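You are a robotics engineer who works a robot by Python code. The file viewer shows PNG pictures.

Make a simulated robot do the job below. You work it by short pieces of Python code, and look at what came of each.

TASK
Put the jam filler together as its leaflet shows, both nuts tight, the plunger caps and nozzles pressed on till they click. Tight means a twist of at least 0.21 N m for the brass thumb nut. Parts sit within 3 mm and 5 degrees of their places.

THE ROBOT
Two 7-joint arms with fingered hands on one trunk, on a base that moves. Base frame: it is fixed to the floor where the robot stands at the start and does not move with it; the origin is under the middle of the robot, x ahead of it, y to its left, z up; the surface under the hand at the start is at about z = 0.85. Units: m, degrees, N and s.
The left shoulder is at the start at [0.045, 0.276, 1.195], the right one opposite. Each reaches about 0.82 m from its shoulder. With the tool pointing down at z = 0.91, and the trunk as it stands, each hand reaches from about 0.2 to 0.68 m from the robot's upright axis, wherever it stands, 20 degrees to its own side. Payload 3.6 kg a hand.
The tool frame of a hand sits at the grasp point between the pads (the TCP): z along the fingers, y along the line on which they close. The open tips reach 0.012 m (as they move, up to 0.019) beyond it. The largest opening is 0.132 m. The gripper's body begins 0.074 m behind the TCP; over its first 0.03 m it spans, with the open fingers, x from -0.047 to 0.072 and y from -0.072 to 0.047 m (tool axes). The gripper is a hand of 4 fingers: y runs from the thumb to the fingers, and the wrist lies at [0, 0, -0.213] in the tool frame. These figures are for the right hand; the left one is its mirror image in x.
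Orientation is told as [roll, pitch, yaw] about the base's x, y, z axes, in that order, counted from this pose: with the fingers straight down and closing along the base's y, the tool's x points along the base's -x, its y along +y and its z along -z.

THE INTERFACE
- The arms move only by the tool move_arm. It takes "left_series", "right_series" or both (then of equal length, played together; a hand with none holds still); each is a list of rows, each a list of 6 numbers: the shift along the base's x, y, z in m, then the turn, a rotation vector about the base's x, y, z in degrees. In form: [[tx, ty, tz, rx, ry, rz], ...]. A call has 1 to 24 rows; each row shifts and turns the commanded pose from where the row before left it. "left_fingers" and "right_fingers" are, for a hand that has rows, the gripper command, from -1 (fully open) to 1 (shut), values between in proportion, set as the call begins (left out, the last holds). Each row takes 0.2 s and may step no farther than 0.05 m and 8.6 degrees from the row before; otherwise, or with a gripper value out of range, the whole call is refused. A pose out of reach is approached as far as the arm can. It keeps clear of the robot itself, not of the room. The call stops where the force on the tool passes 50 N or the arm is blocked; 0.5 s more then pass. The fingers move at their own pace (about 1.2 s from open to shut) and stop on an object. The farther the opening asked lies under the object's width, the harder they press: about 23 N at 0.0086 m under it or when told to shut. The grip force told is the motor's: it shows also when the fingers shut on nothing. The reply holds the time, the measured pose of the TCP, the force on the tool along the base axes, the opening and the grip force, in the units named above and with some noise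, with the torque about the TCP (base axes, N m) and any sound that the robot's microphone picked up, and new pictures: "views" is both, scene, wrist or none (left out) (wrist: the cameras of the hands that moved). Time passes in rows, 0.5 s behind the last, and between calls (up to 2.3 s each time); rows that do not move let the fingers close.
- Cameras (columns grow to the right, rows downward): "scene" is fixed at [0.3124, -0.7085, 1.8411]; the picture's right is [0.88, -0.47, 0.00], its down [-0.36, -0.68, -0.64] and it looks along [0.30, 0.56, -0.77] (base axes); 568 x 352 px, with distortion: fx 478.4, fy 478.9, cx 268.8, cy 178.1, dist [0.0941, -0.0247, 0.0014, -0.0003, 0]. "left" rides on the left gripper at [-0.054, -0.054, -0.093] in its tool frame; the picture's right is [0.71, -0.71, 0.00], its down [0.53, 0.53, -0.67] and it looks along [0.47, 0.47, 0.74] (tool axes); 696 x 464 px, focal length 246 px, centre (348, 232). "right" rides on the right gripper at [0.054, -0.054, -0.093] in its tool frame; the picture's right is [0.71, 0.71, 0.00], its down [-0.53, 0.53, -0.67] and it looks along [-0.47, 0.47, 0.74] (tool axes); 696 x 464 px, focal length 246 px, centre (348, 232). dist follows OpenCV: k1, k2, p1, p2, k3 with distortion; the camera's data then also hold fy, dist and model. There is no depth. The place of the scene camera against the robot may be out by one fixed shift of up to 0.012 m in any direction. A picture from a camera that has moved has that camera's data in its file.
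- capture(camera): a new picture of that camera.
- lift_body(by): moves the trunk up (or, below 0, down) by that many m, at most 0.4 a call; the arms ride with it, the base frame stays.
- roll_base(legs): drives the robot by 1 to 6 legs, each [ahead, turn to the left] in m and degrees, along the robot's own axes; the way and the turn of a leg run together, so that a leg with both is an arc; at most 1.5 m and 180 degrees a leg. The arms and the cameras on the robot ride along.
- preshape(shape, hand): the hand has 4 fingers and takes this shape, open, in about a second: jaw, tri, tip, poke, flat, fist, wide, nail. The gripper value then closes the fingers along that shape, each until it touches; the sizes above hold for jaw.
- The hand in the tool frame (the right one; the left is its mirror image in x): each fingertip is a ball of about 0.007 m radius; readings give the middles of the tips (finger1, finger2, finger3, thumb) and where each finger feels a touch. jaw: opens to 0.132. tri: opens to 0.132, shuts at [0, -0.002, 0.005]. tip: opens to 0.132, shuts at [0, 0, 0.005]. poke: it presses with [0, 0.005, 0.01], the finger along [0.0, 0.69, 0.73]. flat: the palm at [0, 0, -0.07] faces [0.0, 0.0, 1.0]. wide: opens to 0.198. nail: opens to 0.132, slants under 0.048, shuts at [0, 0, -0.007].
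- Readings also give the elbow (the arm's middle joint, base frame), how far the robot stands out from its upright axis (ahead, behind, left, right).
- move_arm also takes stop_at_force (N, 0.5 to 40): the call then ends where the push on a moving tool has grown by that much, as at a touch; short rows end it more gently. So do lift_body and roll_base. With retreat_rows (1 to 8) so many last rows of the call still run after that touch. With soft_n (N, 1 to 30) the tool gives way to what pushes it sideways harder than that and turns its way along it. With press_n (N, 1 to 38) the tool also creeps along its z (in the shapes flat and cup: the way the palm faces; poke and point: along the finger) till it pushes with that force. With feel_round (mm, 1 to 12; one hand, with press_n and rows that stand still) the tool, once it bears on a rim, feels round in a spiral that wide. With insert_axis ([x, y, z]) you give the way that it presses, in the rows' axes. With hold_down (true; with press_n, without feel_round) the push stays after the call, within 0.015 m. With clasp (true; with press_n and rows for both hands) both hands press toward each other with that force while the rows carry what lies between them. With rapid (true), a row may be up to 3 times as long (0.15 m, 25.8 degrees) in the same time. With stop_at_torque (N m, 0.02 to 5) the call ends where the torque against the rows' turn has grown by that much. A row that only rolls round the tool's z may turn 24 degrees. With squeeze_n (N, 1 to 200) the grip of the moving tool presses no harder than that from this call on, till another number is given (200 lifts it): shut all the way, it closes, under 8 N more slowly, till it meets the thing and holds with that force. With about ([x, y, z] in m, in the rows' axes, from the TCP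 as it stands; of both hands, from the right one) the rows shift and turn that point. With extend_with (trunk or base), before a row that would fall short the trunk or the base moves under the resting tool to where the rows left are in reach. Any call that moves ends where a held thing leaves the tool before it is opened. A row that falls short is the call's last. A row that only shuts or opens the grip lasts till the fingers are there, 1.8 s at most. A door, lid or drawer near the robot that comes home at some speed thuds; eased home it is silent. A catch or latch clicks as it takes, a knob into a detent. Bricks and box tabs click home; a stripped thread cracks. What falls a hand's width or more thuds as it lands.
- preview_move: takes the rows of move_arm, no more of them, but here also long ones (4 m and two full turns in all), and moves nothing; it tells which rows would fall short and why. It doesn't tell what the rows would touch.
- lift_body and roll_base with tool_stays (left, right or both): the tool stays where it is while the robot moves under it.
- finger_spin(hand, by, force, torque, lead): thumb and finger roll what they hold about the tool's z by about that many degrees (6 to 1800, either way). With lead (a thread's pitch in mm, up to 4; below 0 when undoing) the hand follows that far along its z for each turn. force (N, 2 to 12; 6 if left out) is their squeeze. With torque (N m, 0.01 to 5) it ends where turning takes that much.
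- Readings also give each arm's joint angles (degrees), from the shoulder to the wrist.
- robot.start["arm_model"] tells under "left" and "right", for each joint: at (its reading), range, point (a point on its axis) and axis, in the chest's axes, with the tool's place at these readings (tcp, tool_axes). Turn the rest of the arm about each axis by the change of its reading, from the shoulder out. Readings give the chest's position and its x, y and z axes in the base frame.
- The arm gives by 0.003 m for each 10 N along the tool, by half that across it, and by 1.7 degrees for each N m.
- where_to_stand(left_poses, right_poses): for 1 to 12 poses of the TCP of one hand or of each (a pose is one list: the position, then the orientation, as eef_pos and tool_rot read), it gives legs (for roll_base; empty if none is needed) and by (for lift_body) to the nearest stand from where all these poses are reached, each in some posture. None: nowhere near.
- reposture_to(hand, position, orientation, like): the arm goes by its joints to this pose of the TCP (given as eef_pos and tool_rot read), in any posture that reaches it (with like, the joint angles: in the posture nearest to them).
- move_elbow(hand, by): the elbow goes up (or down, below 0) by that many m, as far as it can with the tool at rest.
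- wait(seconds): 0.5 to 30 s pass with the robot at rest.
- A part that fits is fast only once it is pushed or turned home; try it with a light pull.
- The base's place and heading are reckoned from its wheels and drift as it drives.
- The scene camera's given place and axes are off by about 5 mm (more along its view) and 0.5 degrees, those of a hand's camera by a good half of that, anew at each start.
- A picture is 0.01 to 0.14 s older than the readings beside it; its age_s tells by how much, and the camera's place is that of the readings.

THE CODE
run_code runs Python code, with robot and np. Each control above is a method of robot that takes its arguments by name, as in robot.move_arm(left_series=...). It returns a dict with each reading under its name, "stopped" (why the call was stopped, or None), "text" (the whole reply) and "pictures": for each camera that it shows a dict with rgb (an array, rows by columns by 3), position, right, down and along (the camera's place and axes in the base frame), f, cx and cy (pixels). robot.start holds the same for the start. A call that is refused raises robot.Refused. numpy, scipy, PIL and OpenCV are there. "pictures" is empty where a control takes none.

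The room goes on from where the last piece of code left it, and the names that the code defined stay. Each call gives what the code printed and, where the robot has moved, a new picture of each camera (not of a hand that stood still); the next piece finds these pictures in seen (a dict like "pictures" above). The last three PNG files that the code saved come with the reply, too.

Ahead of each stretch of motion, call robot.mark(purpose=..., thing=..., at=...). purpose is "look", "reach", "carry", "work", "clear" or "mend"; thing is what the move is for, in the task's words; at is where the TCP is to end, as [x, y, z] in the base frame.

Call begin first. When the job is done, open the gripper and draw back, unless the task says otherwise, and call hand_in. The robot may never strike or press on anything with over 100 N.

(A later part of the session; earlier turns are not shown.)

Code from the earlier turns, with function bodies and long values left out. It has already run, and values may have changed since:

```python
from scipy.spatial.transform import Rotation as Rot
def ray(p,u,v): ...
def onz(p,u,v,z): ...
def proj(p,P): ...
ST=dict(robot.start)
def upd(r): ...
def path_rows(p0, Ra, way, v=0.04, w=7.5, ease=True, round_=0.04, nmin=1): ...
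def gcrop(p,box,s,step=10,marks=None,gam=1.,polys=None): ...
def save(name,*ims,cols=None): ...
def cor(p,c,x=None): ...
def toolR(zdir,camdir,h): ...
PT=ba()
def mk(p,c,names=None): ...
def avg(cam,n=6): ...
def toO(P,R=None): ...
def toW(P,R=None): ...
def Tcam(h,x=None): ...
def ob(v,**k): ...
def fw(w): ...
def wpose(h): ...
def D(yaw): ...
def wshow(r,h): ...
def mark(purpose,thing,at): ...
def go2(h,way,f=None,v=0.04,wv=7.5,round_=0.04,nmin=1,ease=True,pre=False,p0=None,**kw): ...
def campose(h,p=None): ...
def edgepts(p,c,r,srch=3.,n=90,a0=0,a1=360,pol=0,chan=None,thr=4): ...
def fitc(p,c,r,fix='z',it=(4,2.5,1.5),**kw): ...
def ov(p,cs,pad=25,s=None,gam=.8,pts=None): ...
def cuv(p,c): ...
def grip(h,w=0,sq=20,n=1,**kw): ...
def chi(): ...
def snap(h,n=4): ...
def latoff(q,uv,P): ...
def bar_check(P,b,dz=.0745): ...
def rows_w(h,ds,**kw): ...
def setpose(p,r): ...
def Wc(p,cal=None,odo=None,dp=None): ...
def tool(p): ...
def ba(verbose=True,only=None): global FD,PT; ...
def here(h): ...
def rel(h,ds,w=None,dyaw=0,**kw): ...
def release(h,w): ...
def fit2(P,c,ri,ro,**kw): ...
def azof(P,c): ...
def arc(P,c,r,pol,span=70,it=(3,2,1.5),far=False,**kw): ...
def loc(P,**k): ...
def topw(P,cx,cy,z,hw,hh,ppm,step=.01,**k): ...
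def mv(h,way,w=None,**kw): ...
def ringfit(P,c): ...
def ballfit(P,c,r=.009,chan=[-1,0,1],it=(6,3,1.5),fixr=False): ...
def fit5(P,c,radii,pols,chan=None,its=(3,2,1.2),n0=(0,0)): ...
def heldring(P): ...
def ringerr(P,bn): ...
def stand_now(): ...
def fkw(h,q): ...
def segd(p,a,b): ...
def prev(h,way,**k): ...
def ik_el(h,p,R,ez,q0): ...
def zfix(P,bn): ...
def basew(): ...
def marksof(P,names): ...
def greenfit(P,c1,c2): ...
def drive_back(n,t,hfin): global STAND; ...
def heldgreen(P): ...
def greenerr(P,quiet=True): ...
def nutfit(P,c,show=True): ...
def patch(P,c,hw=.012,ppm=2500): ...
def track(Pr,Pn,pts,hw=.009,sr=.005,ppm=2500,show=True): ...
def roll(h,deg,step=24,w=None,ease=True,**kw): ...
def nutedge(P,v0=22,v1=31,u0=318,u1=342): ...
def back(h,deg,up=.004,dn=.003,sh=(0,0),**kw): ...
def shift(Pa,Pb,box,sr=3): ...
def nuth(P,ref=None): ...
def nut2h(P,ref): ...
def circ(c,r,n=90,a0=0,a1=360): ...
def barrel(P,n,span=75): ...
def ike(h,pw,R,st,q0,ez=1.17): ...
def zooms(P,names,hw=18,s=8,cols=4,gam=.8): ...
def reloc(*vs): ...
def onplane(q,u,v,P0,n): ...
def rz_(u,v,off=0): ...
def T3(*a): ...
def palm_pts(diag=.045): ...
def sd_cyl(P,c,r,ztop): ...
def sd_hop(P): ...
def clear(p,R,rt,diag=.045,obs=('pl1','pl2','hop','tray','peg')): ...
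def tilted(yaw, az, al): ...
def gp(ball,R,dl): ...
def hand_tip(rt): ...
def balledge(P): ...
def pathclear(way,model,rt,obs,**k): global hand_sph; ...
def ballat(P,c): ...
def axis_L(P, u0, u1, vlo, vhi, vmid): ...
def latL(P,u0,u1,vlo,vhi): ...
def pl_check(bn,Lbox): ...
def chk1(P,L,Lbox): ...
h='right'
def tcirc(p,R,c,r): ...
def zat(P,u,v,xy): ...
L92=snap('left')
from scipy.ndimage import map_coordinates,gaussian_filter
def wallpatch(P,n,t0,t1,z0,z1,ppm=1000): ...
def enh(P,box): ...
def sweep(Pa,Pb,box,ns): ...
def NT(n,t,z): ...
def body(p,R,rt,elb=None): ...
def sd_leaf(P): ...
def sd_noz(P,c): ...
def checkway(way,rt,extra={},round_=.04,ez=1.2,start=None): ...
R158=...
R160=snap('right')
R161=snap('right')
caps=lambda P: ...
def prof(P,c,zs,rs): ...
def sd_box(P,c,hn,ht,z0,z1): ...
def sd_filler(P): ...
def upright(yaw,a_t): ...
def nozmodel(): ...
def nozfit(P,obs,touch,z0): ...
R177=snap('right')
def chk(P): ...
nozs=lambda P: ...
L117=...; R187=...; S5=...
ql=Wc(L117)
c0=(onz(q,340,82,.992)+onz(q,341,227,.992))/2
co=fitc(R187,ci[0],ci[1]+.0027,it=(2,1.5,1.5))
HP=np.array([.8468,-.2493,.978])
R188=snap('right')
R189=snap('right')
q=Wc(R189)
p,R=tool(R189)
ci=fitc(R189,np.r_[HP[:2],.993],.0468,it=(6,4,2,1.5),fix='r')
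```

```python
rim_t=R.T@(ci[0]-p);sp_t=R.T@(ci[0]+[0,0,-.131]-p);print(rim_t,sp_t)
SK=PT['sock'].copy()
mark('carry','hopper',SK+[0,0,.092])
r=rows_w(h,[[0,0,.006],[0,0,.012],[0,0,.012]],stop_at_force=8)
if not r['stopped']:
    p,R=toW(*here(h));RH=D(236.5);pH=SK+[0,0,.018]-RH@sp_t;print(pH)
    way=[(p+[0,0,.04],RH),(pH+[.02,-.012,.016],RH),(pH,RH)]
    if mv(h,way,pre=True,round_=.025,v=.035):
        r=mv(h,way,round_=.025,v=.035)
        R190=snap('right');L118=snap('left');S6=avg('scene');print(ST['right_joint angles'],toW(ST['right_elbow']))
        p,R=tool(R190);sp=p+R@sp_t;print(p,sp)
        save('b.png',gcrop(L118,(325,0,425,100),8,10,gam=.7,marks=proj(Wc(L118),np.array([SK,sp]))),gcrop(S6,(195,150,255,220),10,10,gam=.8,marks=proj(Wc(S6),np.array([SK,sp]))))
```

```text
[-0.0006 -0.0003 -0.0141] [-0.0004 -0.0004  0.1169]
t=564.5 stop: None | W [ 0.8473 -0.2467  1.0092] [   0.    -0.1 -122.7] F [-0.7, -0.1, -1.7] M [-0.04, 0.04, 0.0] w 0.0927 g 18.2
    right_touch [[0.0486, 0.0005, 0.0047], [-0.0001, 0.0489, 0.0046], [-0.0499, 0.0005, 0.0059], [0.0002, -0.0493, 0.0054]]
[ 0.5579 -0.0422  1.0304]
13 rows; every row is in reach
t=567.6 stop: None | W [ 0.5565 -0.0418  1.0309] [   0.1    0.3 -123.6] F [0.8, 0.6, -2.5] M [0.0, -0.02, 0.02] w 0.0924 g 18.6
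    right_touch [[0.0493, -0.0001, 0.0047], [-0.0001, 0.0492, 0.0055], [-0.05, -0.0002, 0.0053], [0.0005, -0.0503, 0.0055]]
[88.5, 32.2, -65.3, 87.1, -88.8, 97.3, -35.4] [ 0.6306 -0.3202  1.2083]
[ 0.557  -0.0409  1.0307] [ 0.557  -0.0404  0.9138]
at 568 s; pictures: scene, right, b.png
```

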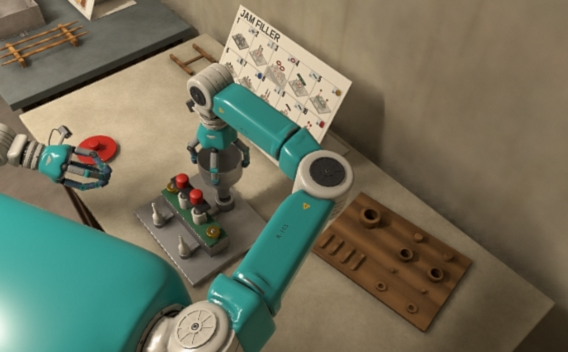

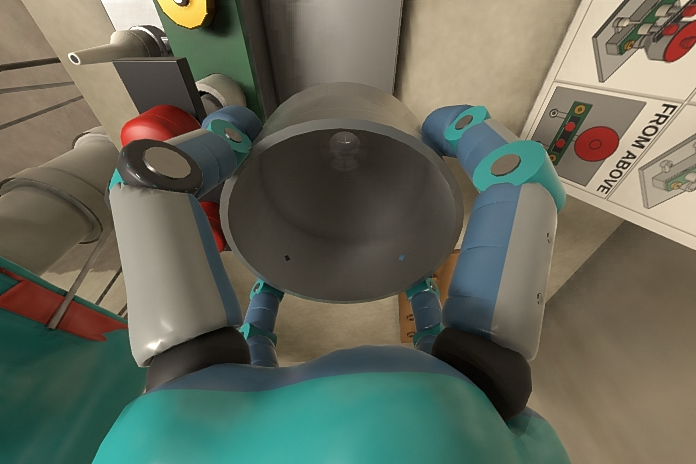

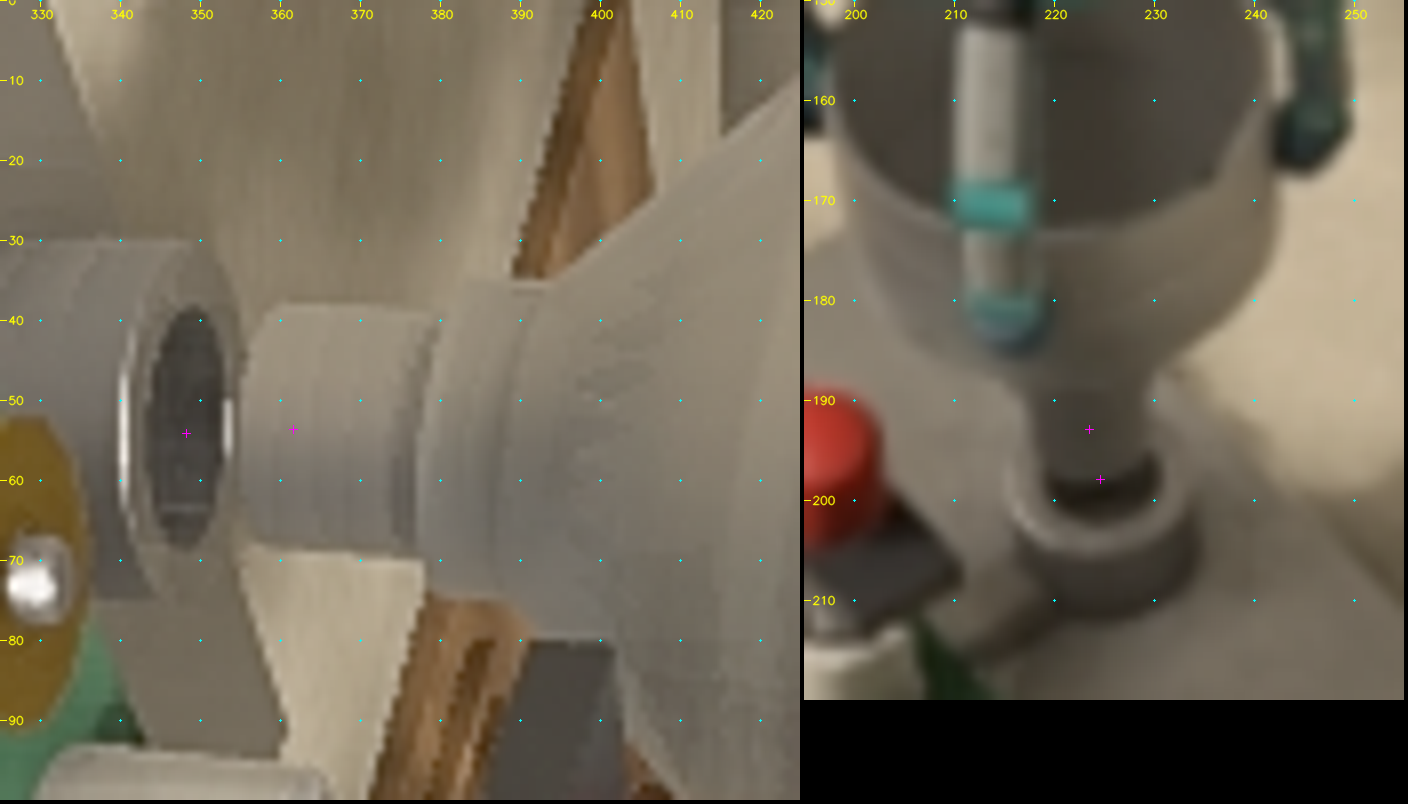

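```python
def edge1(P,a,b,chan=None):
    g=gaussian_filter(P['rgb'].astype(float).mean(2),.6);s=np.linspace(0,1,200);a=np.array(a,float);b=np.array(b,float);X=a+s[:,None]*(b-a)
    y=map_coordinates(g,[X[:,1]-.5,X[:,0]-.5],order=3);d=abs(np.gradient(y));return X[d.argmax()],d.max()*200/np.linalg.norm(b-a)
def lat(P,pts,c):
    q=Wc(P);out=[]
    for uv in pts:
        o,d=ray(q,*uv);e=d[:2]/np.linalg.norm(d[:2]);out.append((np.array(c[:2])-o[:2])@[e[1],-e[0]])
    return np.array(out),np.array([-e[1],e[0]])
def sil(P,segs,c):
    E=[edge1(P,a,b) for a,b in segs];l,nrm=lat(P,[e[0] for e in E],c);return l,nrm,[round(e[1]) for e in E]
sA=sil(L118,[((u,35),(u,42)) for u in(363,366,369,372)],SK);sB=sil(L118,[((u,66),(u,73)) for u in(360,363,366,369)],SK)
kA=sil(L117,[((u,27),(u,33)) for u in(336,340,344,346)],SK);kB=sil(L117,[((u,72),(u,78)) for u in(337,338.5,340)],SK)
iA=sil(L118,[((349,35.5),(349,42))],SK);iB=sil(L118,[((347,65.5),(347,71))],SK)
for n,x in dict(sA=sA,sB=sB,kA=kA,kB=kB,iA=iA,iB=iB).items(): print(n,np.round(x[0]*1000,2),x[2],x[1])
S6=avg('scene',12)
a=sil(S6,[((215,v),(221,v)) for v in(190.5,191.5,192.5)],SK);b=sil(S6,[((227,v),(232,v)) for v in(189,190,191)],SK)
c=sil(S5,[((212.5,v),(219,v)) for v in(198,200,202,204)],SK);d=sil(S5,[((231.5,v),(237.5,v)) for v in(199,201,203)],SK)
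for n,x in dict(a=a,b=b,c=c,d=d).items(): print(n,np.round(x[0]*1000,2),x[2],x[1])
ci_=fitc(S5,SK,.0152,it=(2,1.5,1.5));print(ci_,fitc(L117,SK,.0152,it=(2,1.5,1.5)))
save('a.png',*zooms(R190,['nozL','studL','lBR'],hw=24,s=7))
print(fitc(R190,tool(R190)[0]+tool(R190)[1]@rim_t,.0468,it=(3,2,1.5),fix='r'),tool(R190)[0]+tool(R190)[1]@rim_t)
save('b.png',gcrop(R189,(320,120,370,175),10,10,gam=.6),gcrop(R190,(320,120,370,175),10,10,gam=.8))
```

```text
sA [16.2  16.28 16.39 16.44] [23, 22, 20, 15] [0.5656 0.8247]
sB [-14.02 -13.87 -13.65 -13.5 ] [24, 40, 40, 38] [0.6361 0.7716]
kA [22.82 22.71 22.91 22.94] [15, 15, 28, 27] [0.5495 0.8355]
kB [-22.57 -22.55 -22.39] [8, 12, 11] [0.6559 0.7549]
iA [15.36] [21] [0.5682 0.8229]
iB [-14.59] [14] [0.6385 0.7696]
a [15.54 15.44 15.26] [26, 27, 25] [-0.9486  0.3164]
b [-14.42 -13.52 -13.39] [24, 23, 20] [-0.935   0.3546]
c [13.93 14.18 21.56 17.8 ] [32, 27, 15, 19] [-0.9497  0.313 ]
d [-16.45 -19.14 -15.46] [17, 21, 18] [-0.934   0.3573]
(array([ 0.5579, -0.0417,  0.8954]), np.float64(0.01449398812784074), 90, 0.26) (array([ 0.5579, -0.0427,  0.8954]), np.float64(0.015013103898079312), 68, 0.19)
(array([ 0.5565, -0.0412,  1.0444]), 0.0468, 49, 0.09) [ 0.5564 -0.0413  1.0448]
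at 568 s; pictures: a.png, b.png
```

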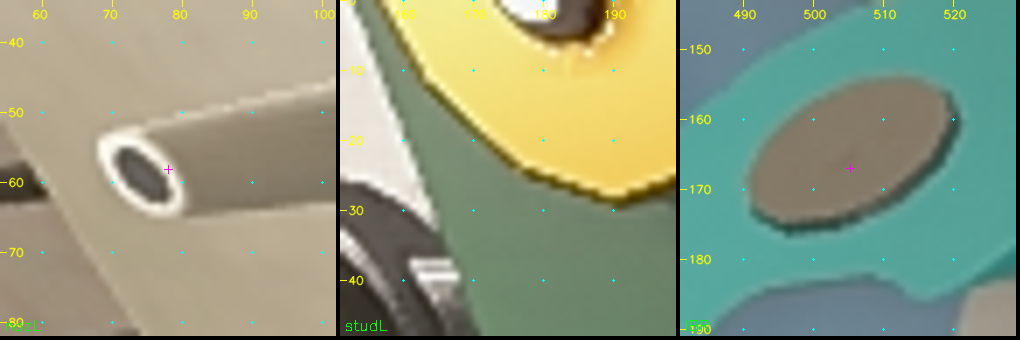

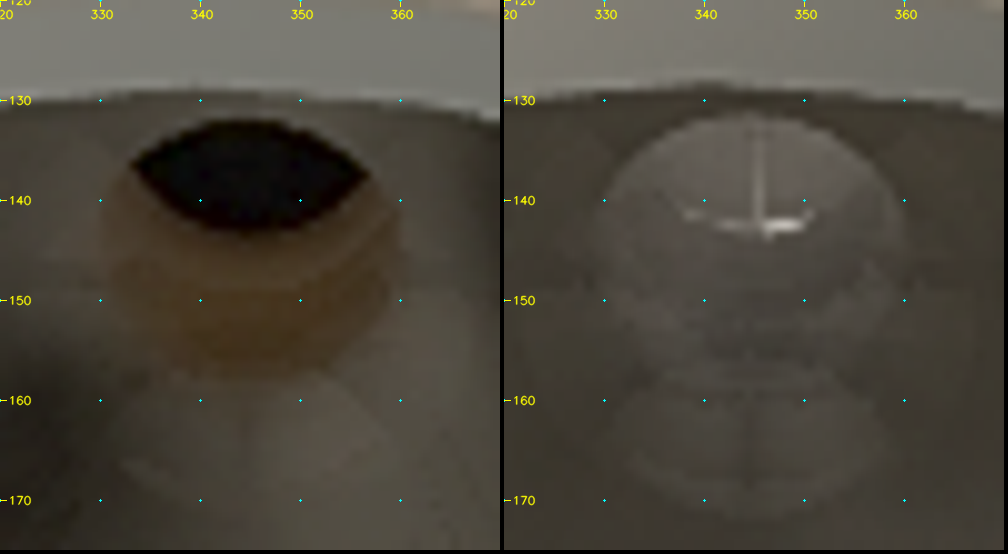

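```python
r=rows_w(h,[[.0004,-.0012,-.005],[0,0,-.006],[0,0,-.004]],stop_at_force=3)
R191=snap('right');L119=snap('left');S7=avg('scene',12)
p,R=tool(R191);sp=p+R@sp_t;print(p,sp)
sA=sil(L119,[((u,35.5),(u,42)) for u in(354,357,360,363)],SK);sB=sil(L119,[((u,66),(u,73)) for u in(355,357,360,363)],SK)
for n,x in dict(sA=sA,sB=sB).items(): print(n,np.round(x[0]*1000,2),x[2],x[1])
save('b.png',gcrop(L119,(325,10,405,90),9,10,gam=.7,marks=proj(Wc(L119),np.array([SK,sp]))),gcrop(S7,(200,165,250,220),12,10,gam=.8,marks=proj(Wc(S7),np.array([SK,sp]))))
print(shift(S6,S7,(198,160,245,186),6),proj(Wc(S7),tool(R191)[0])-proj(Wc(S7),tool(R190)[0]))
```

```text
t=568.8 stop: None | W [ 0.5581 -0.0426  1.0158] [   0.     0.3 -123.5] F [-1.0, 0.0, -2.2] M [-0.01, 0.0, 0.0] w 0.0924 g 17.5
    right_touch [[0.0494, 0.0, 0.0049], [0.0, 0.0484, 0.0053], [-0.0502, 0.0005, 0.0055], [0.0003, -0.0504, 0.0046]]
[ 0.5578 -0.042   1.0153] [ 0.5575 -0.0415  0.8984]
sA [15.75 15.87 15.86 15.38] [30, 21, 15, 14] [0.5681 0.823 ]
sB [-14.35 -14.28 -14.24 -14.02] [19, 26, 42, 48] [0.6372 0.7707]
(array([0.875, 4.375]), 0.98) [[1.0572 4.6767]]
at 569 s; pictures: scene, right, b.png
```

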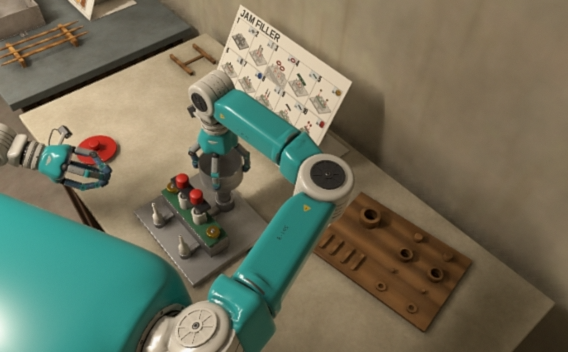

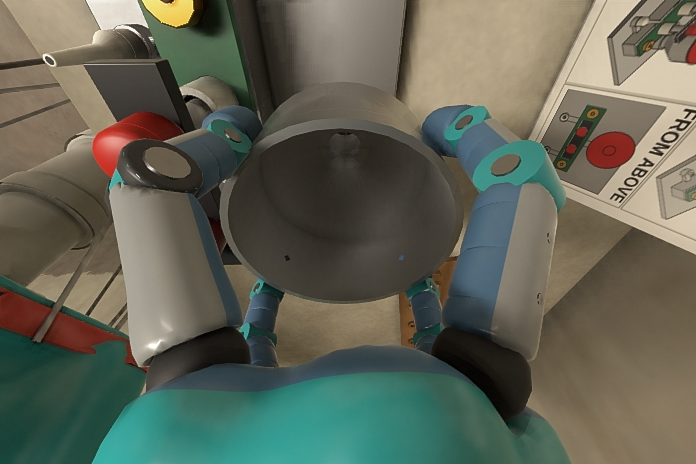

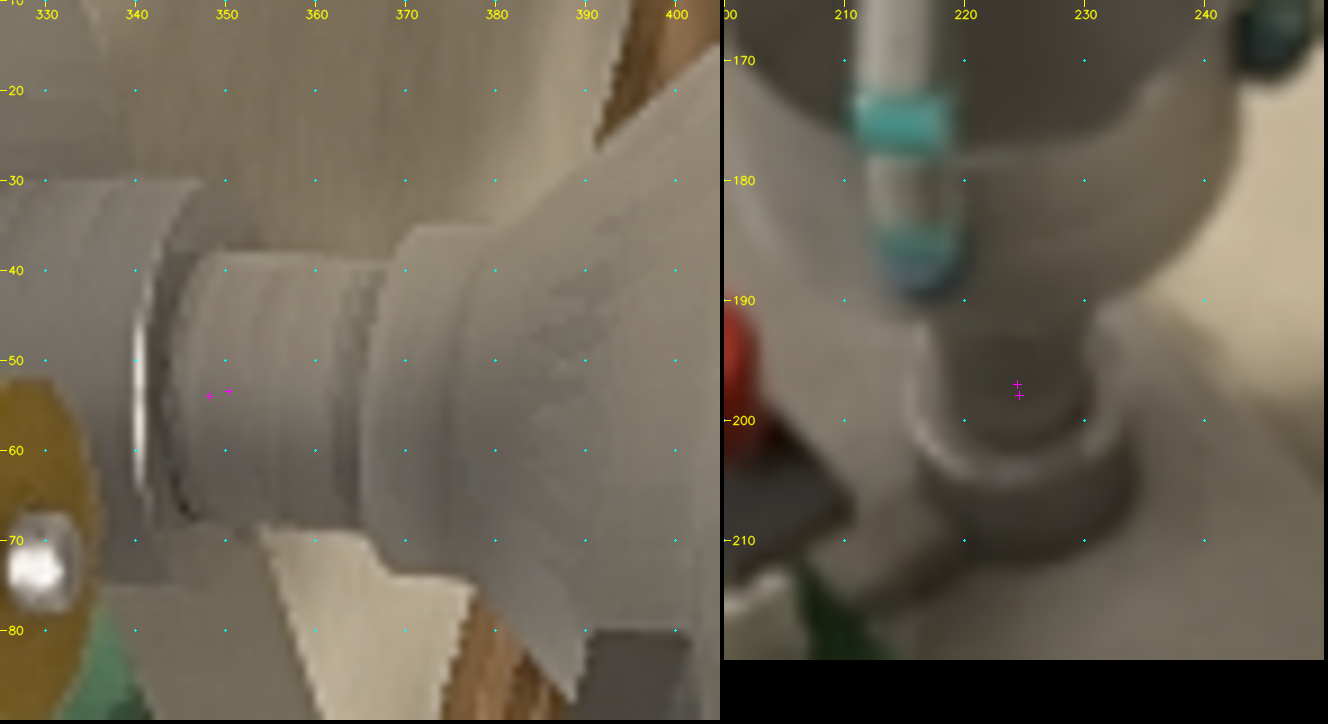

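```python
r=rows_w(h,[[.0002,-.0006,-.0015],[0,0,-.002],[0,0,-.003],[0,0,-.004],[0,0,-.005],[0,0,-.005],[0,0,-.004],[0,0,-.003],[0,0,-.002],[0,0,-.002]],stop_at_force=4)
R192=snap('right');L120=snap('left');S8=avg('scene',8)
p,R=tool(R192);sp=p+R@sp_t;print(p,sp)
save('b.png',gcrop(L120,(325,10,405,90),9,10,gam=.7),gcrop(S8,(200,165,250,220),12,10,gam=.8))
```

```text
t=569.9 stop: stopped in row 3 (right hand): the force on the tool changed by as much as was asked; the commanded pose now lies on the row's line, as far along as the tool got | W [ 0.5566 -0.0434  1.0144] [   0.     0.4 -123.5] F [0.2, -0.5, 0.2] M [0.03, 0.06, -0.05] w 0.0921 g 18.1
   > stopped in row 3 (right hand): the force on the tool changed by as much as was asked; the commanded pose now lies on the row's line, as far along as the tool got
    right_touch [[0.049, -0.0004, 0.005], [0.0001, 0.0483, 0.0053], [-0.0495, 0.0001, 0.0042], [0.0, -0.0497, 0.0051]]
[ 0.557  -0.0434  1.0149] [ 0.5568 -0.0428  0.898 ]
at 570 s; pictures: scene, b.png
```

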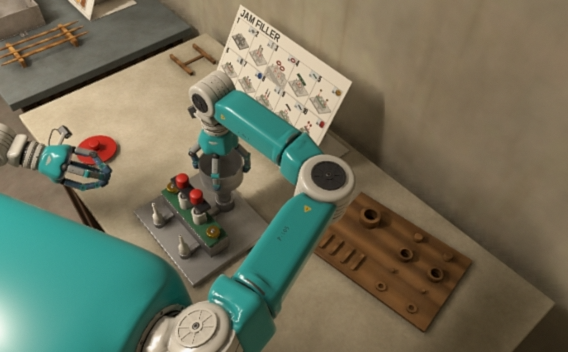

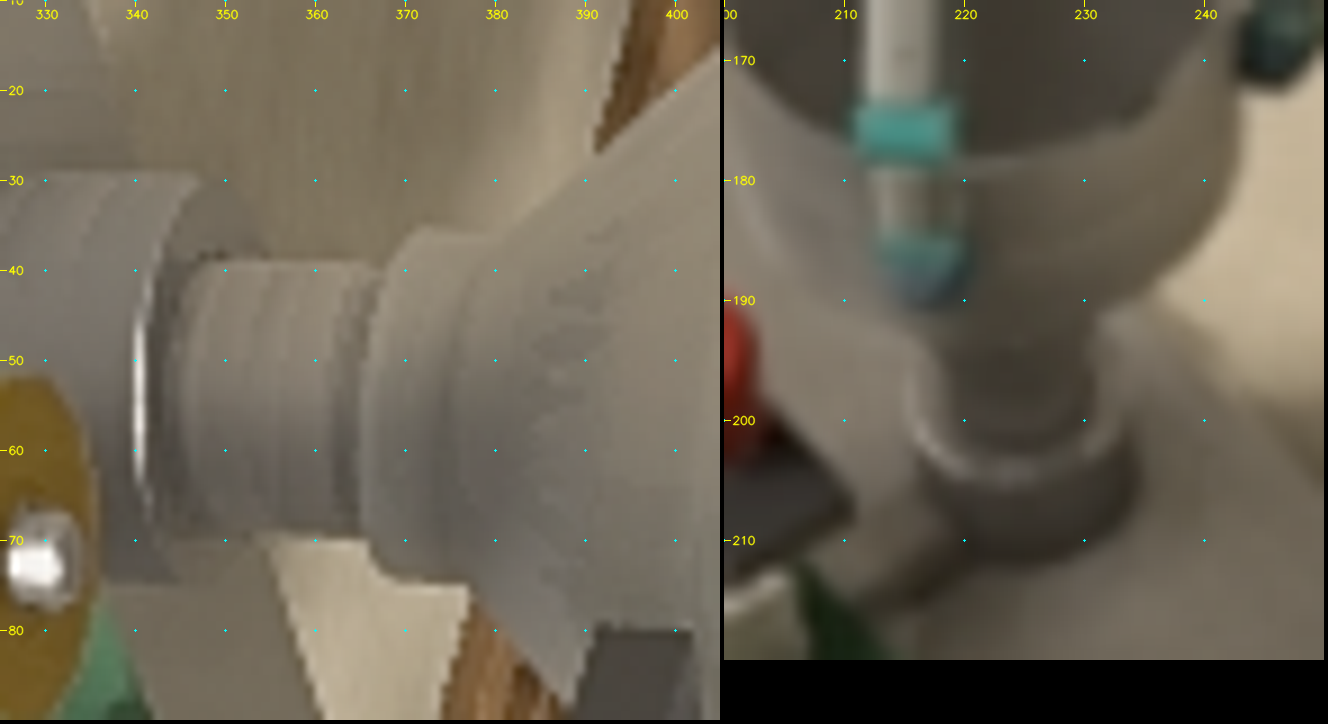

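```python
def hopoff(P):
    sA=sil(P,[((u,35.5),(u,42.5)) for u in(355,357,360,362)],SK);sB=sil(P,[((u,66),(u,73.5)) for u in(356,358,360,362)],SK)
    kA=sil(P,[((u,26),(u,33)) for u in(336,340,344,346)],SK)
    print(np.round(sA[0]*1000,2),np.round(sB[0]*1000,2),np.round(kA[0]*1000,2));return (sA[0].mean()+sB[0].mean())/2-(kA[0].mean()-.02257)
print(hopoff(L119),hopoff(L120),shift(L119,L120,(322,50,338,85)))
S8=avg('scene',12)
print(shift(S7,S8,(198,165,245,190),4))
for S_ in(S7,S8):
    a=sil(S_,[((215.5,v),(221,v)) for v in(194.5,195.5,196.5)],SK);b=sil(S_,[((228,v),(232.5,v)) for v in(194,195,196)],SK);print(np.round(a[0]*1000,2),np.round(b[0]*1000,2))
track(R191,R192,[PT['nozL'],PT['studL']+[0,-.012,-.003],NT(.48,-.03,.917),NT(.60,-.018,.8655),NT(.73,-.2,.86)],hw=.008);print(tool(R192)[0]-tool(R191)[0])
save('b.png',gcrop(R191,(320,120,370,175),10,10,gam=.6),gcrop(R192,(320,120,370,175),10,10,gam=.6))
r=upd(robot.wait(seconds=.5));print(r['right_mean force'],r['right_moment'])
```

```text
[15.74 15.85 15.87 15.53] [-14.42 -14.32 -14.23 -14.05] [22.59 23.29 22.85 23.04]
[14.68 14.76 14.87 14.92] [-14.92 -15.45 -15.31 -15.29] [23.19 23.33 23.34 20.93]
0.00037381528423122666 -0.00034297593567500853 (array([ 0.   , -0.375]), 0.992)
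(array([0.375, 0.625]), 0.992)
[15.49 15.09 15.21] [-14.08 -14.1  -15.72]
[16.53 15.22 15.21] [-15.22 -15.52 -16.04]
track dp [0.79 0.43 0.14] ncc [0.88, 0.59, None, None, 0.96] res [ 0.2  0.1 -0.8  0.   0.4 -0.6]
[ 0.     -0.001  -0.0003]
[0.17, 0.44, -0.04] [0.04, 0.02, 0.02]
at 570 s; pictures: scene, b.png
```

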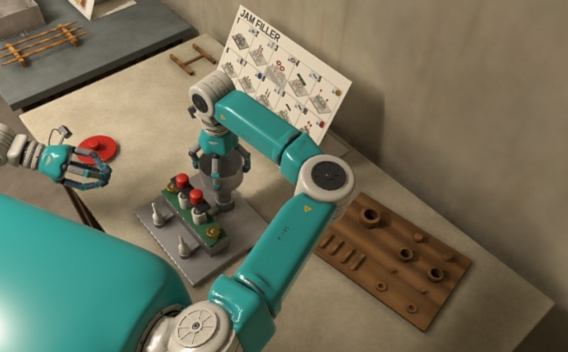

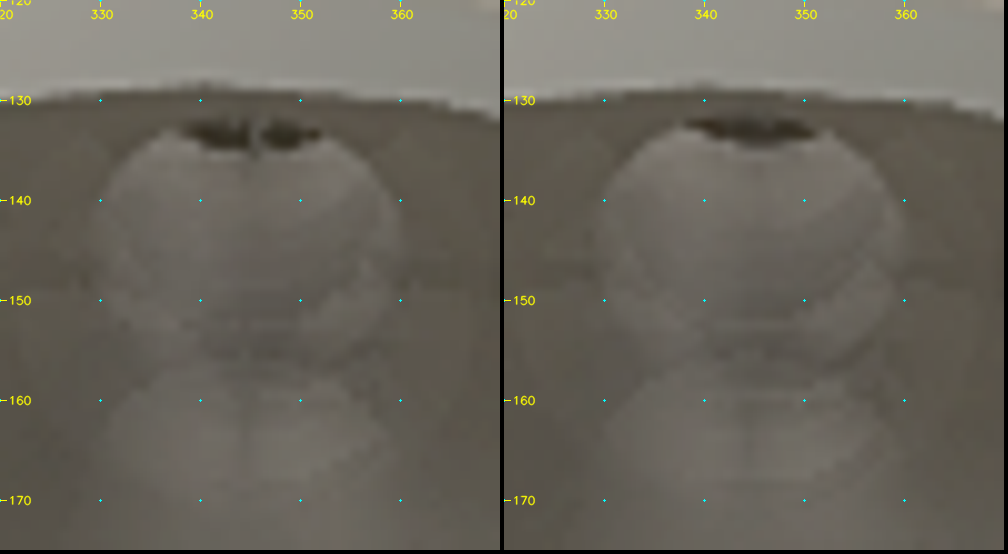

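```python
def hopoff2(P,S_):
    sA=sil(P,[((u,35.5),(u,42.5)) for u in(355,357,360,362)],SK);sB=sil(P,[((u,66),(u,73.5)) for u in(356,358,360,362)],SK)
    kA=sil(P,[((u,26),(u,33)) for u in(332,334,336,338,340,342,344)],SK)
    l=(np.median(sA[0])+np.median(sB[0]))/2-(np.median(kA[0])-.02257)
    sh=shift(S8,S_,(198,165,245,190),4)[0];du=shift(L120,P,(360,36,385,78),5)[0]-shift(L120,P,(322,50,338,85))[0]
    dz=du[0]/.74e3;pz=proj(Wc(S_),SK+[0,0,.05+dz])[0]-proj(Wc(S_),SK+[0,0,.05])[0]
    s=.0003-(sh[0]-pz[0])/.42e3
    print('left',round(l*1000,2),'scene',round(s*1000,2),'dz',round(dz*1000,2));return np.linalg.solve([[.6,.8],[-.94,.335]],[l,s])
r=rows_w(h,[[.0005,.0006,.0012]])
L121=snap('left');S9=avg('scene',12);print(hopoff2(L121,S9))
```

```text
t=571.1 stop: None | W [ 0.5567 -0.0429  1.0144] [  -0.1    0.3 -123.5] F [-0.1, 0.2, -2.1] M [0.03, -0.02, -0.01] w 0.0921 g 18.1
    right_touch [[0.049, 0.0006, 0.0046], [0.0002, 0.049, 0.0048], [-0.0498, -0.0003, 0.005], [0.0004, -0.0502, 0.0041]]
left 0.09 scene 0.6 dz 0.0
[-0.0005  0.0005]
at 571 s; pictures: scene
```

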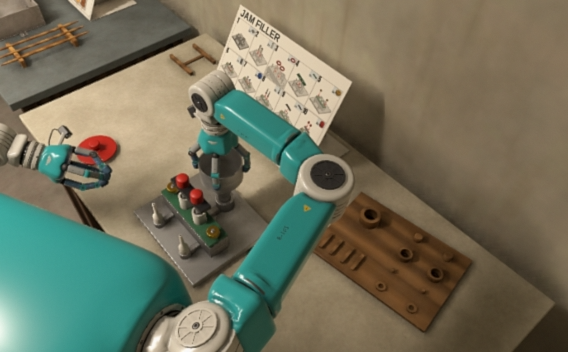

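```python
r=rows_w(h,[[.0005,-.0001,-.001],[0,0,-.002],[0,0,-.003],[0,0,-.004],[0,0,-.005],[0,0,-.005],[0,0,-.004],[0,0,-.002],[0,0,-.002]],stop_at_force=4)
R193=snap('right');L122=snap('left');S10=avg('scene',12)
p,R=tool(R193);sp=p+R@sp_t;print(p,sp)
if p[2]>1.011: print(hopoff2(L122,S10))
save('b.png',gcrop(L122,(325,10,405,90),9,10,gam=.7),gcrop(S10,(200,165,250,220),12,10,gam=.8))
```

```text
t=573.6 stop: None | W [ 0.5593 -0.0428  0.9887] [  -0.1    0.3 -123.5] F [0.3, -1.1, -3.6] M [0.02, 0.07, 0.0] w 0.0921 g 18.0
    right_touch [[0.0499, 0.0003, 0.0054], [0.0, 0.0483, 0.0042], [-0.0507, -0.0001, 0.0058], [-0.0004, -0.0499, 0.0049]]
[ 0.5592 -0.0426  0.9882] [ 0.5588 -0.0419  0.8713]
at 574 s; pictures: scene, right, b.png
```

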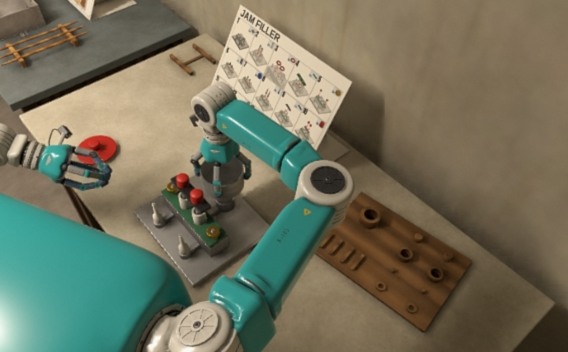

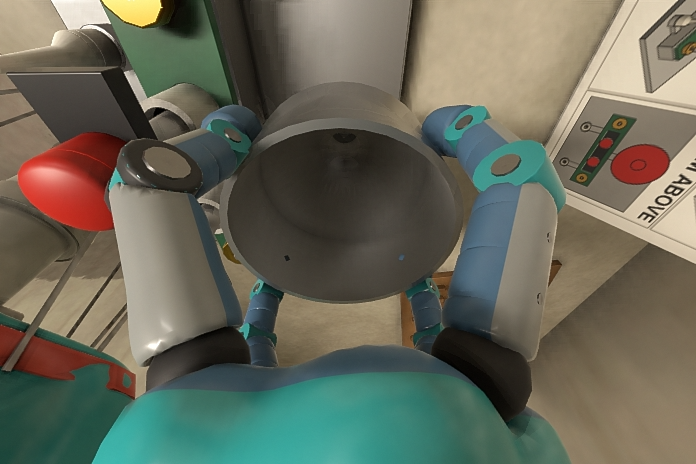

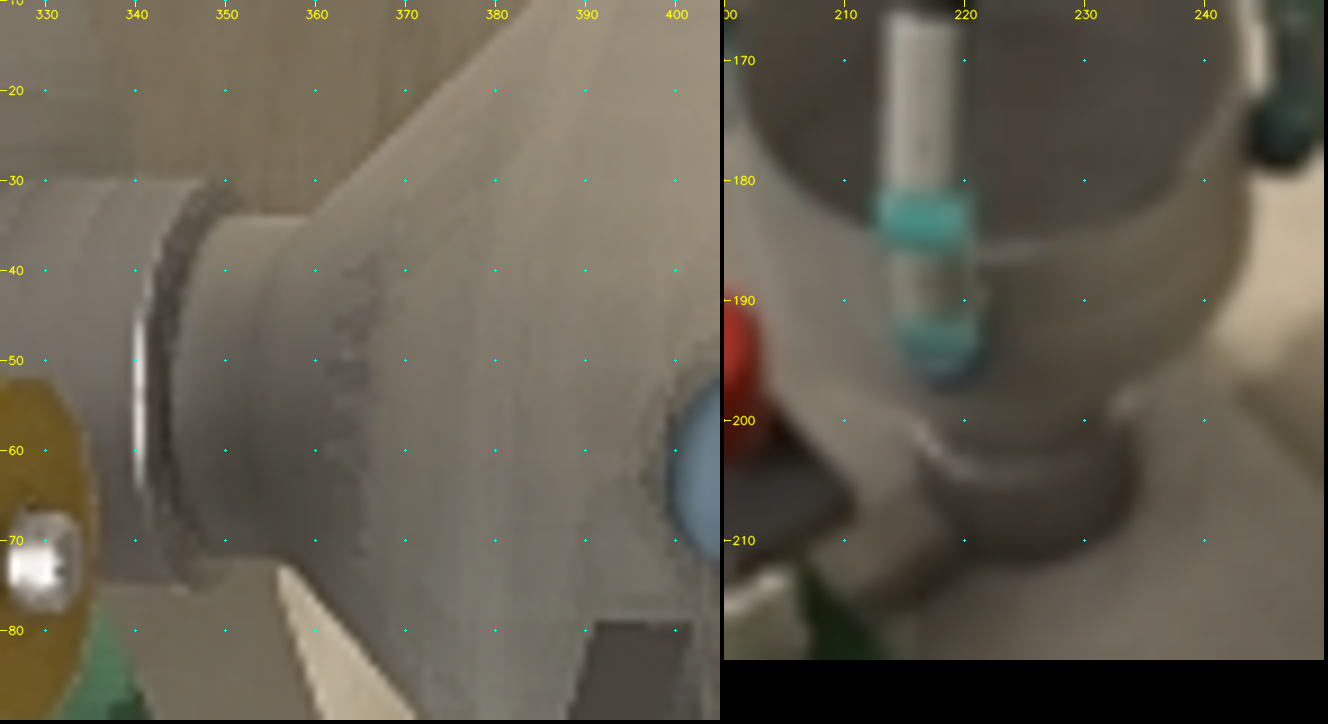

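```python
r=rows_w(h,[[-.0008,0,-.0015],[0,0,-.0015],[0,0,-.0015],[0,0,-.0015],[0,0,-.0015]],stop_at_force=6)
R194=snap('right');L123=snap('left')
p,R=tool(R194);sp=p+R@sp_t;print(p,sp)
save('b.png',gcrop(L122,(325,20,375,85),10,10,gam=.7),gcrop(L123,(325,20,375,85),10,10,gam=.7))
```

```text
t=575.2 stop: stopped in row 5 (right hand): the force on the tool changed by as much as was asked; the commanded pose now lies on the row's line, as far along as the tool got | W [ 0.5582 -0.0434  0.9849] [  -0.1    0.3 -123.5] F [0.1, 0.9, 0.0] M [-0.03, 0.01, 0.03] w 0.0921 g 17.9
   > stopped in row 5 (right hand): the force on the tool changed by as much as was asked; the commanded pose now lies on the row's line, as far along as the tool got
    right_touch [[0.0491, -0.0001, 0.0048], [-0.001, 0.0493, 0.0049], [-0.0499, -0.0001, 0.0052], [0.0003, -0.0495, 0.004]]
[ 0.5584 -0.0433  0.9857] [ 0.5581 -0.0428  0.8688]
at 575 s; pictures: scene, b.png
```

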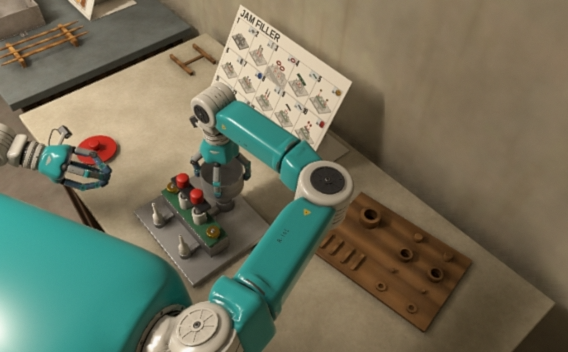

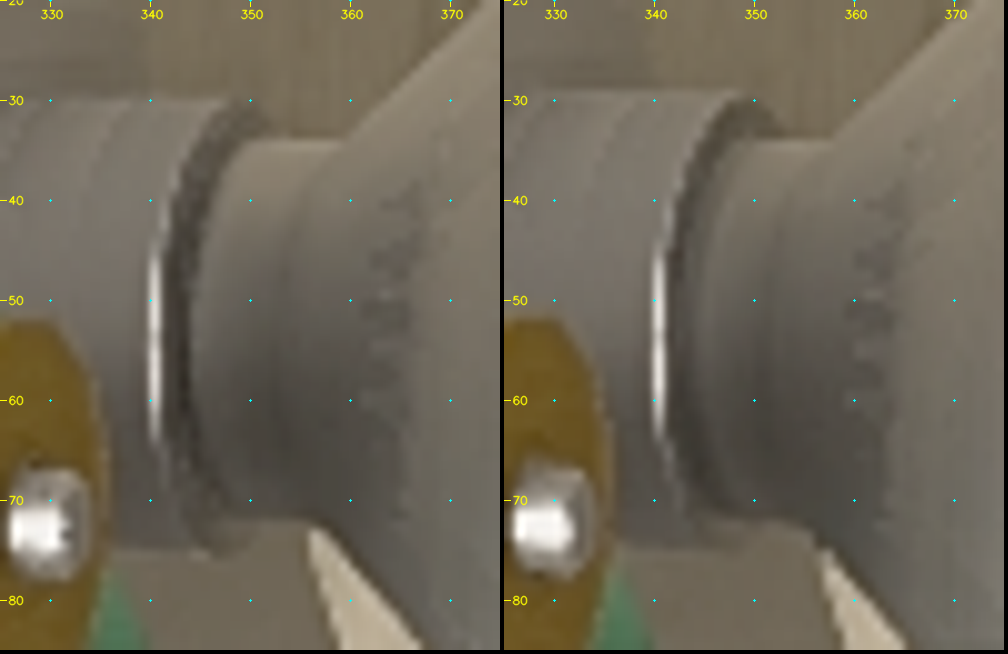

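```python
b,hd=basew();st=(b[0],b[1],hd,.003)
pl,Rl=toW(*here('left'));print(pl,Rl,ST['left_joint angles'],toW(ST['left_elbow']))
KN=np.array([.3306,.297,.885])
for yaw in(0,25,70,115,160,205,250,295,340):
    a=ike('left',KN,D(yaw),st,[98,35,-64,94,-77,100,-8]);c=ike('left',SK*[1,1,0]+[0,0,1.065],D(yaw),st,[98,35,-64,94,-77,100,-8],1.22)
    print(yaw,round(np.degrees(Rot.from_matrix(D(yaw)@Rl.T).magnitude())),a[0],a[1],c[0],c[1])
ql=Wc(L123);save('a.png',gcrop(L123,(325,20,375,85),10,10,gam=.7,polys=[proj(ql,circ(SK,.0187))]))
save('b.png',gcrop(R177,(570,35,696,170),6,10,gam=.7),gcrop(L92,(340,115,390,180),10,10,gam=.7))
save('c.png',gcrop(R158,(525,370,605,415),8,10,gam=.7),gcrop(R160,(565,405,635,450),8,10,gam=.7),gcrop(R161,(0,55,85,170),5,10,gam=.7),cols=2)
```

```text
[0.3195 0.0553 1.0128] [[-0.0995 -0.6162  0.7813]
 [-0.7605 -0.4592 -0.459 ]
 [ 0.6416 -0.6399 -0.4229]] [72.0, 90.9, -94.3, 142.1, -107.3, -0.5, 47.2] [-0.081   0.2578  1.2383]
0 118 [ 69.  63. -77.  88. -92.  76. -89.] 0.0 [ 97.   8. -60.  59. -94. 102. -59.] 0.0
25 99 [ 69.  63. -77.  88. -92.  76. -64.] 0.0 [ 97.   8. -60.  59. -94. 102. -34.] 0.0
70 73 [ 69.  63. -77.  88. -92.  76. -19.] 0.0 [ 97.   8. -60.  59. -94. 102.  11.] 0.0
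115 66 [ 69.  63. -77.  88. -92.  76.  26.] 0.0 [ 97.   8. -60.  59. -94. 102.  56.] 0.0
160 83 [ 69.  63. -77.  88. -92.  76.  71.] 0.0 [ 97.   8. -60.  59. -94. 102. 101.] 0.0
205 115 [ 69.  63. -77.  88. -92.  76. 116.] 0.0 [ 97.   8. -60.  59. -94. 102. 146.] 0.0
250 151 [ 109.   55. -139.  103.  -90.   35. -169.] 46.4 [  97.    8.  -60.   59.  -94.  102. -169.] 0.0
295 171 [  69.   63.  -77.   88.  -92.   76. -154.] 0.0 [  97.    8.  -60.   59.  -94.  102. -124.] 0.0
340 134 [  69.   63.  -77.   88.  -92.   76. -109.] 0.0 [ 97.   8. -60.  59. -94. 102. -79.] 0.0
at 575 s; pictures: a.png, b.png, c.png
```

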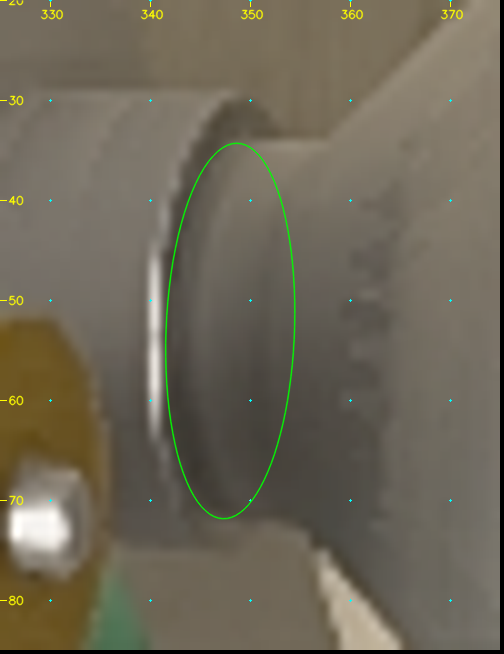

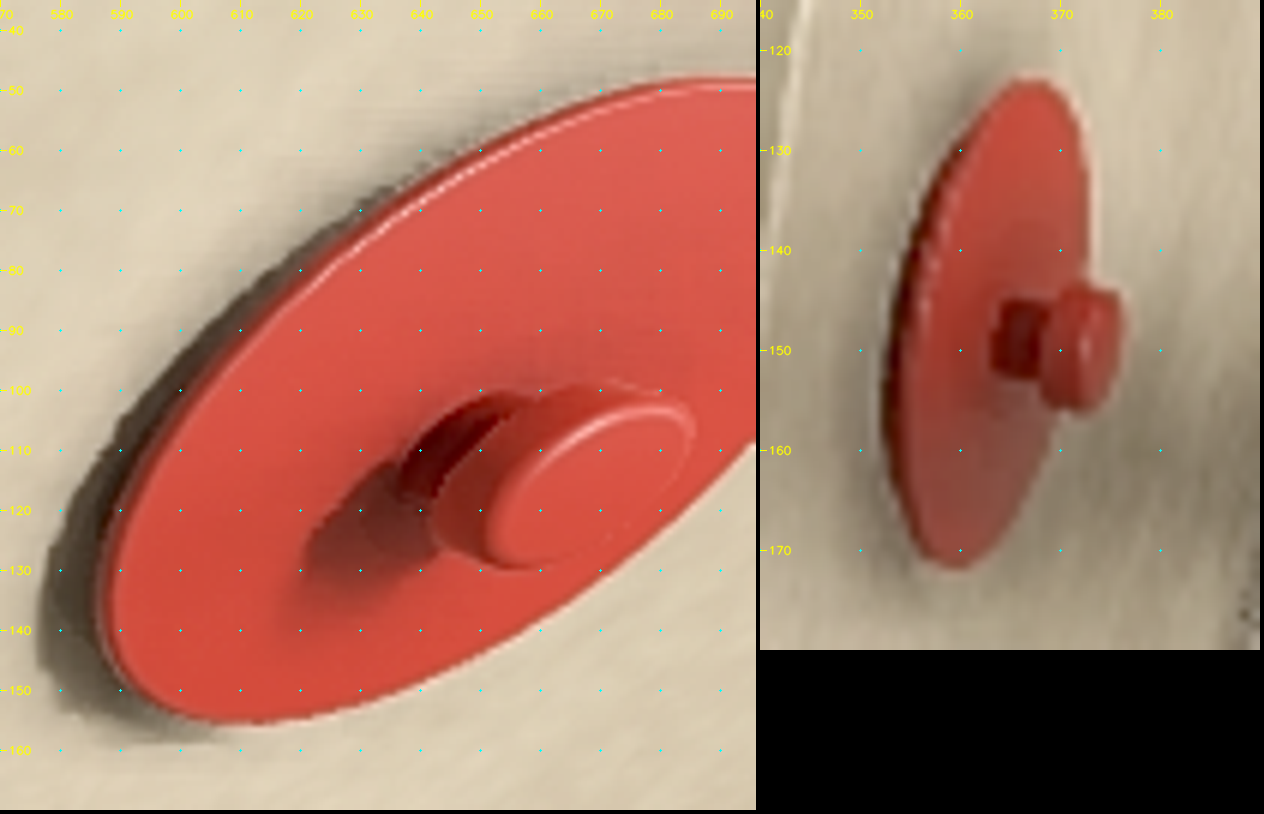

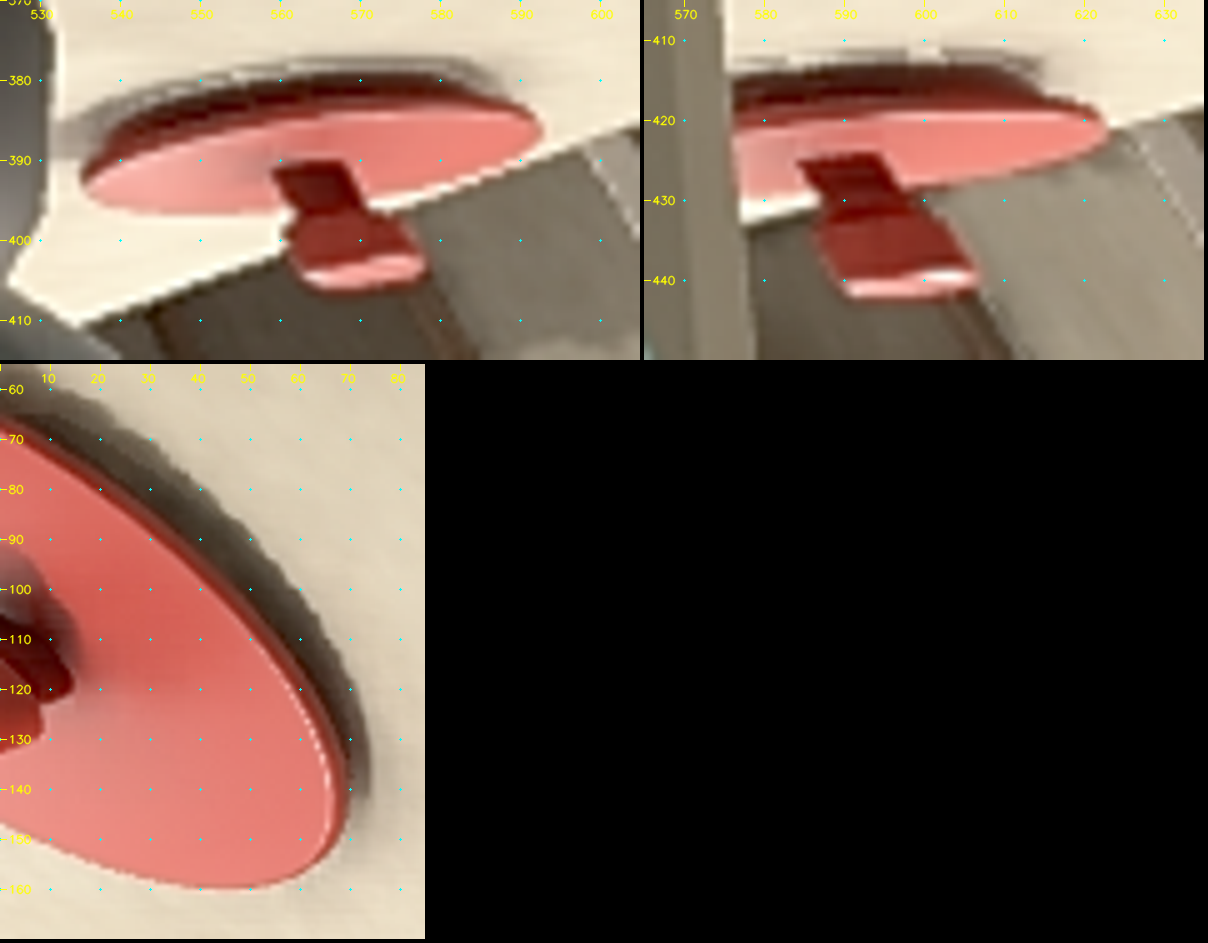

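```python
p,R=toW(*here('right'))
PARK=NT(.50,-.335,1.045)
mark('clear','hopper',PARK)
r=release('right',.116)
r=rows_w('right',[[0,0,.008],[0,0,.02],[0,0,.02],[0,0,.008]])
R195=snap('right');L124=snap('left')
q=Wc(R195);ci=fitc(R195,np.r_[SK[:2],.9995],.0468,it=(5,3,1.5),fix='r');print(ci,SK)
def two(wl,wr,n=None,round_=.04):
    out={}
    for hh,way in(('left',wl),('right',wr)):
        ww=[(toO(p),None) if R is None else toO(p,R) for p,R in way];out[hh]=(here(hh),ww)
    n=n or max(len(path_rows(*a,w,.04,7.5,True,round_)) for a,w in out.values())
    return {hh+'_series':path_rows(*a,w,.04,7.5,True,round_,n).tolist() for hh,(a,w) in out.items()}
wl=[(np.array([.322,.25,.99]),D(58)),(KN+[0,0,.05],D(55))];wr=[(PARK,D(326.5))]
A=two(wl,wr);print(len(A['left_series']),len(A['right_series']));print(robot.preview_move(**A)['text'][:600])
save('a.png',gcrop(R195,(220,60,480,290),4,20,gam=.7,polys=[proj(q,circ(ci[0],ci[1])),proj(q,circ(ci[0]-[0,0,.095],.0115))]))
```

```text
t=576.6 stop: None | W [ 0.5585 -0.0438  0.9841] [  -0.1    0.3 -123.5] F [0.1, 0.0, 0.2] M [-0.02, 0.03, -0.01] w 0.1154 g 0.0
t=577.7 stop: None | W [ 0.5576 -0.0443  1.0406] [  -0.1    0.4 -123.4] F [0.3, -0.1, 0.1] M [0.0, 0.03, 0.03] w 0.1157 g 0.1
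(array([ 0.558 , -0.0418,  1.0036]), 0.0468, 70, 0.21) [ 0.5574 -0.0423  0.8954]
14 14
left hand would fall short: row 4, 5, 6, 7, 8, 9, 10, 11, 12 (row 4: joint 3, 5 at its end (1 is at the shoulder); short by 0.012 m and 5.0 degrees; another posture of the arm reaches the last pose; with extend_with the robot looks for a place from which the rows are in reach)
left fingertips at the last pose, as now bent (base frame): [[0.325, 0.309, 0.93], [0.312, 0.306, 0.93], [0.315, 0.292, 0.93], [0.328, 0.295, 0.929]]
right fingertips at the last pose, as now bent (base frame): [[0.508, -0.184, 1.041], [0.597, -0.164, 1.041], [0.618, -0.253, 1.041], [0.529, -0.274, 1.041]]
at 578 s; pictures: scene, right, a.png
```

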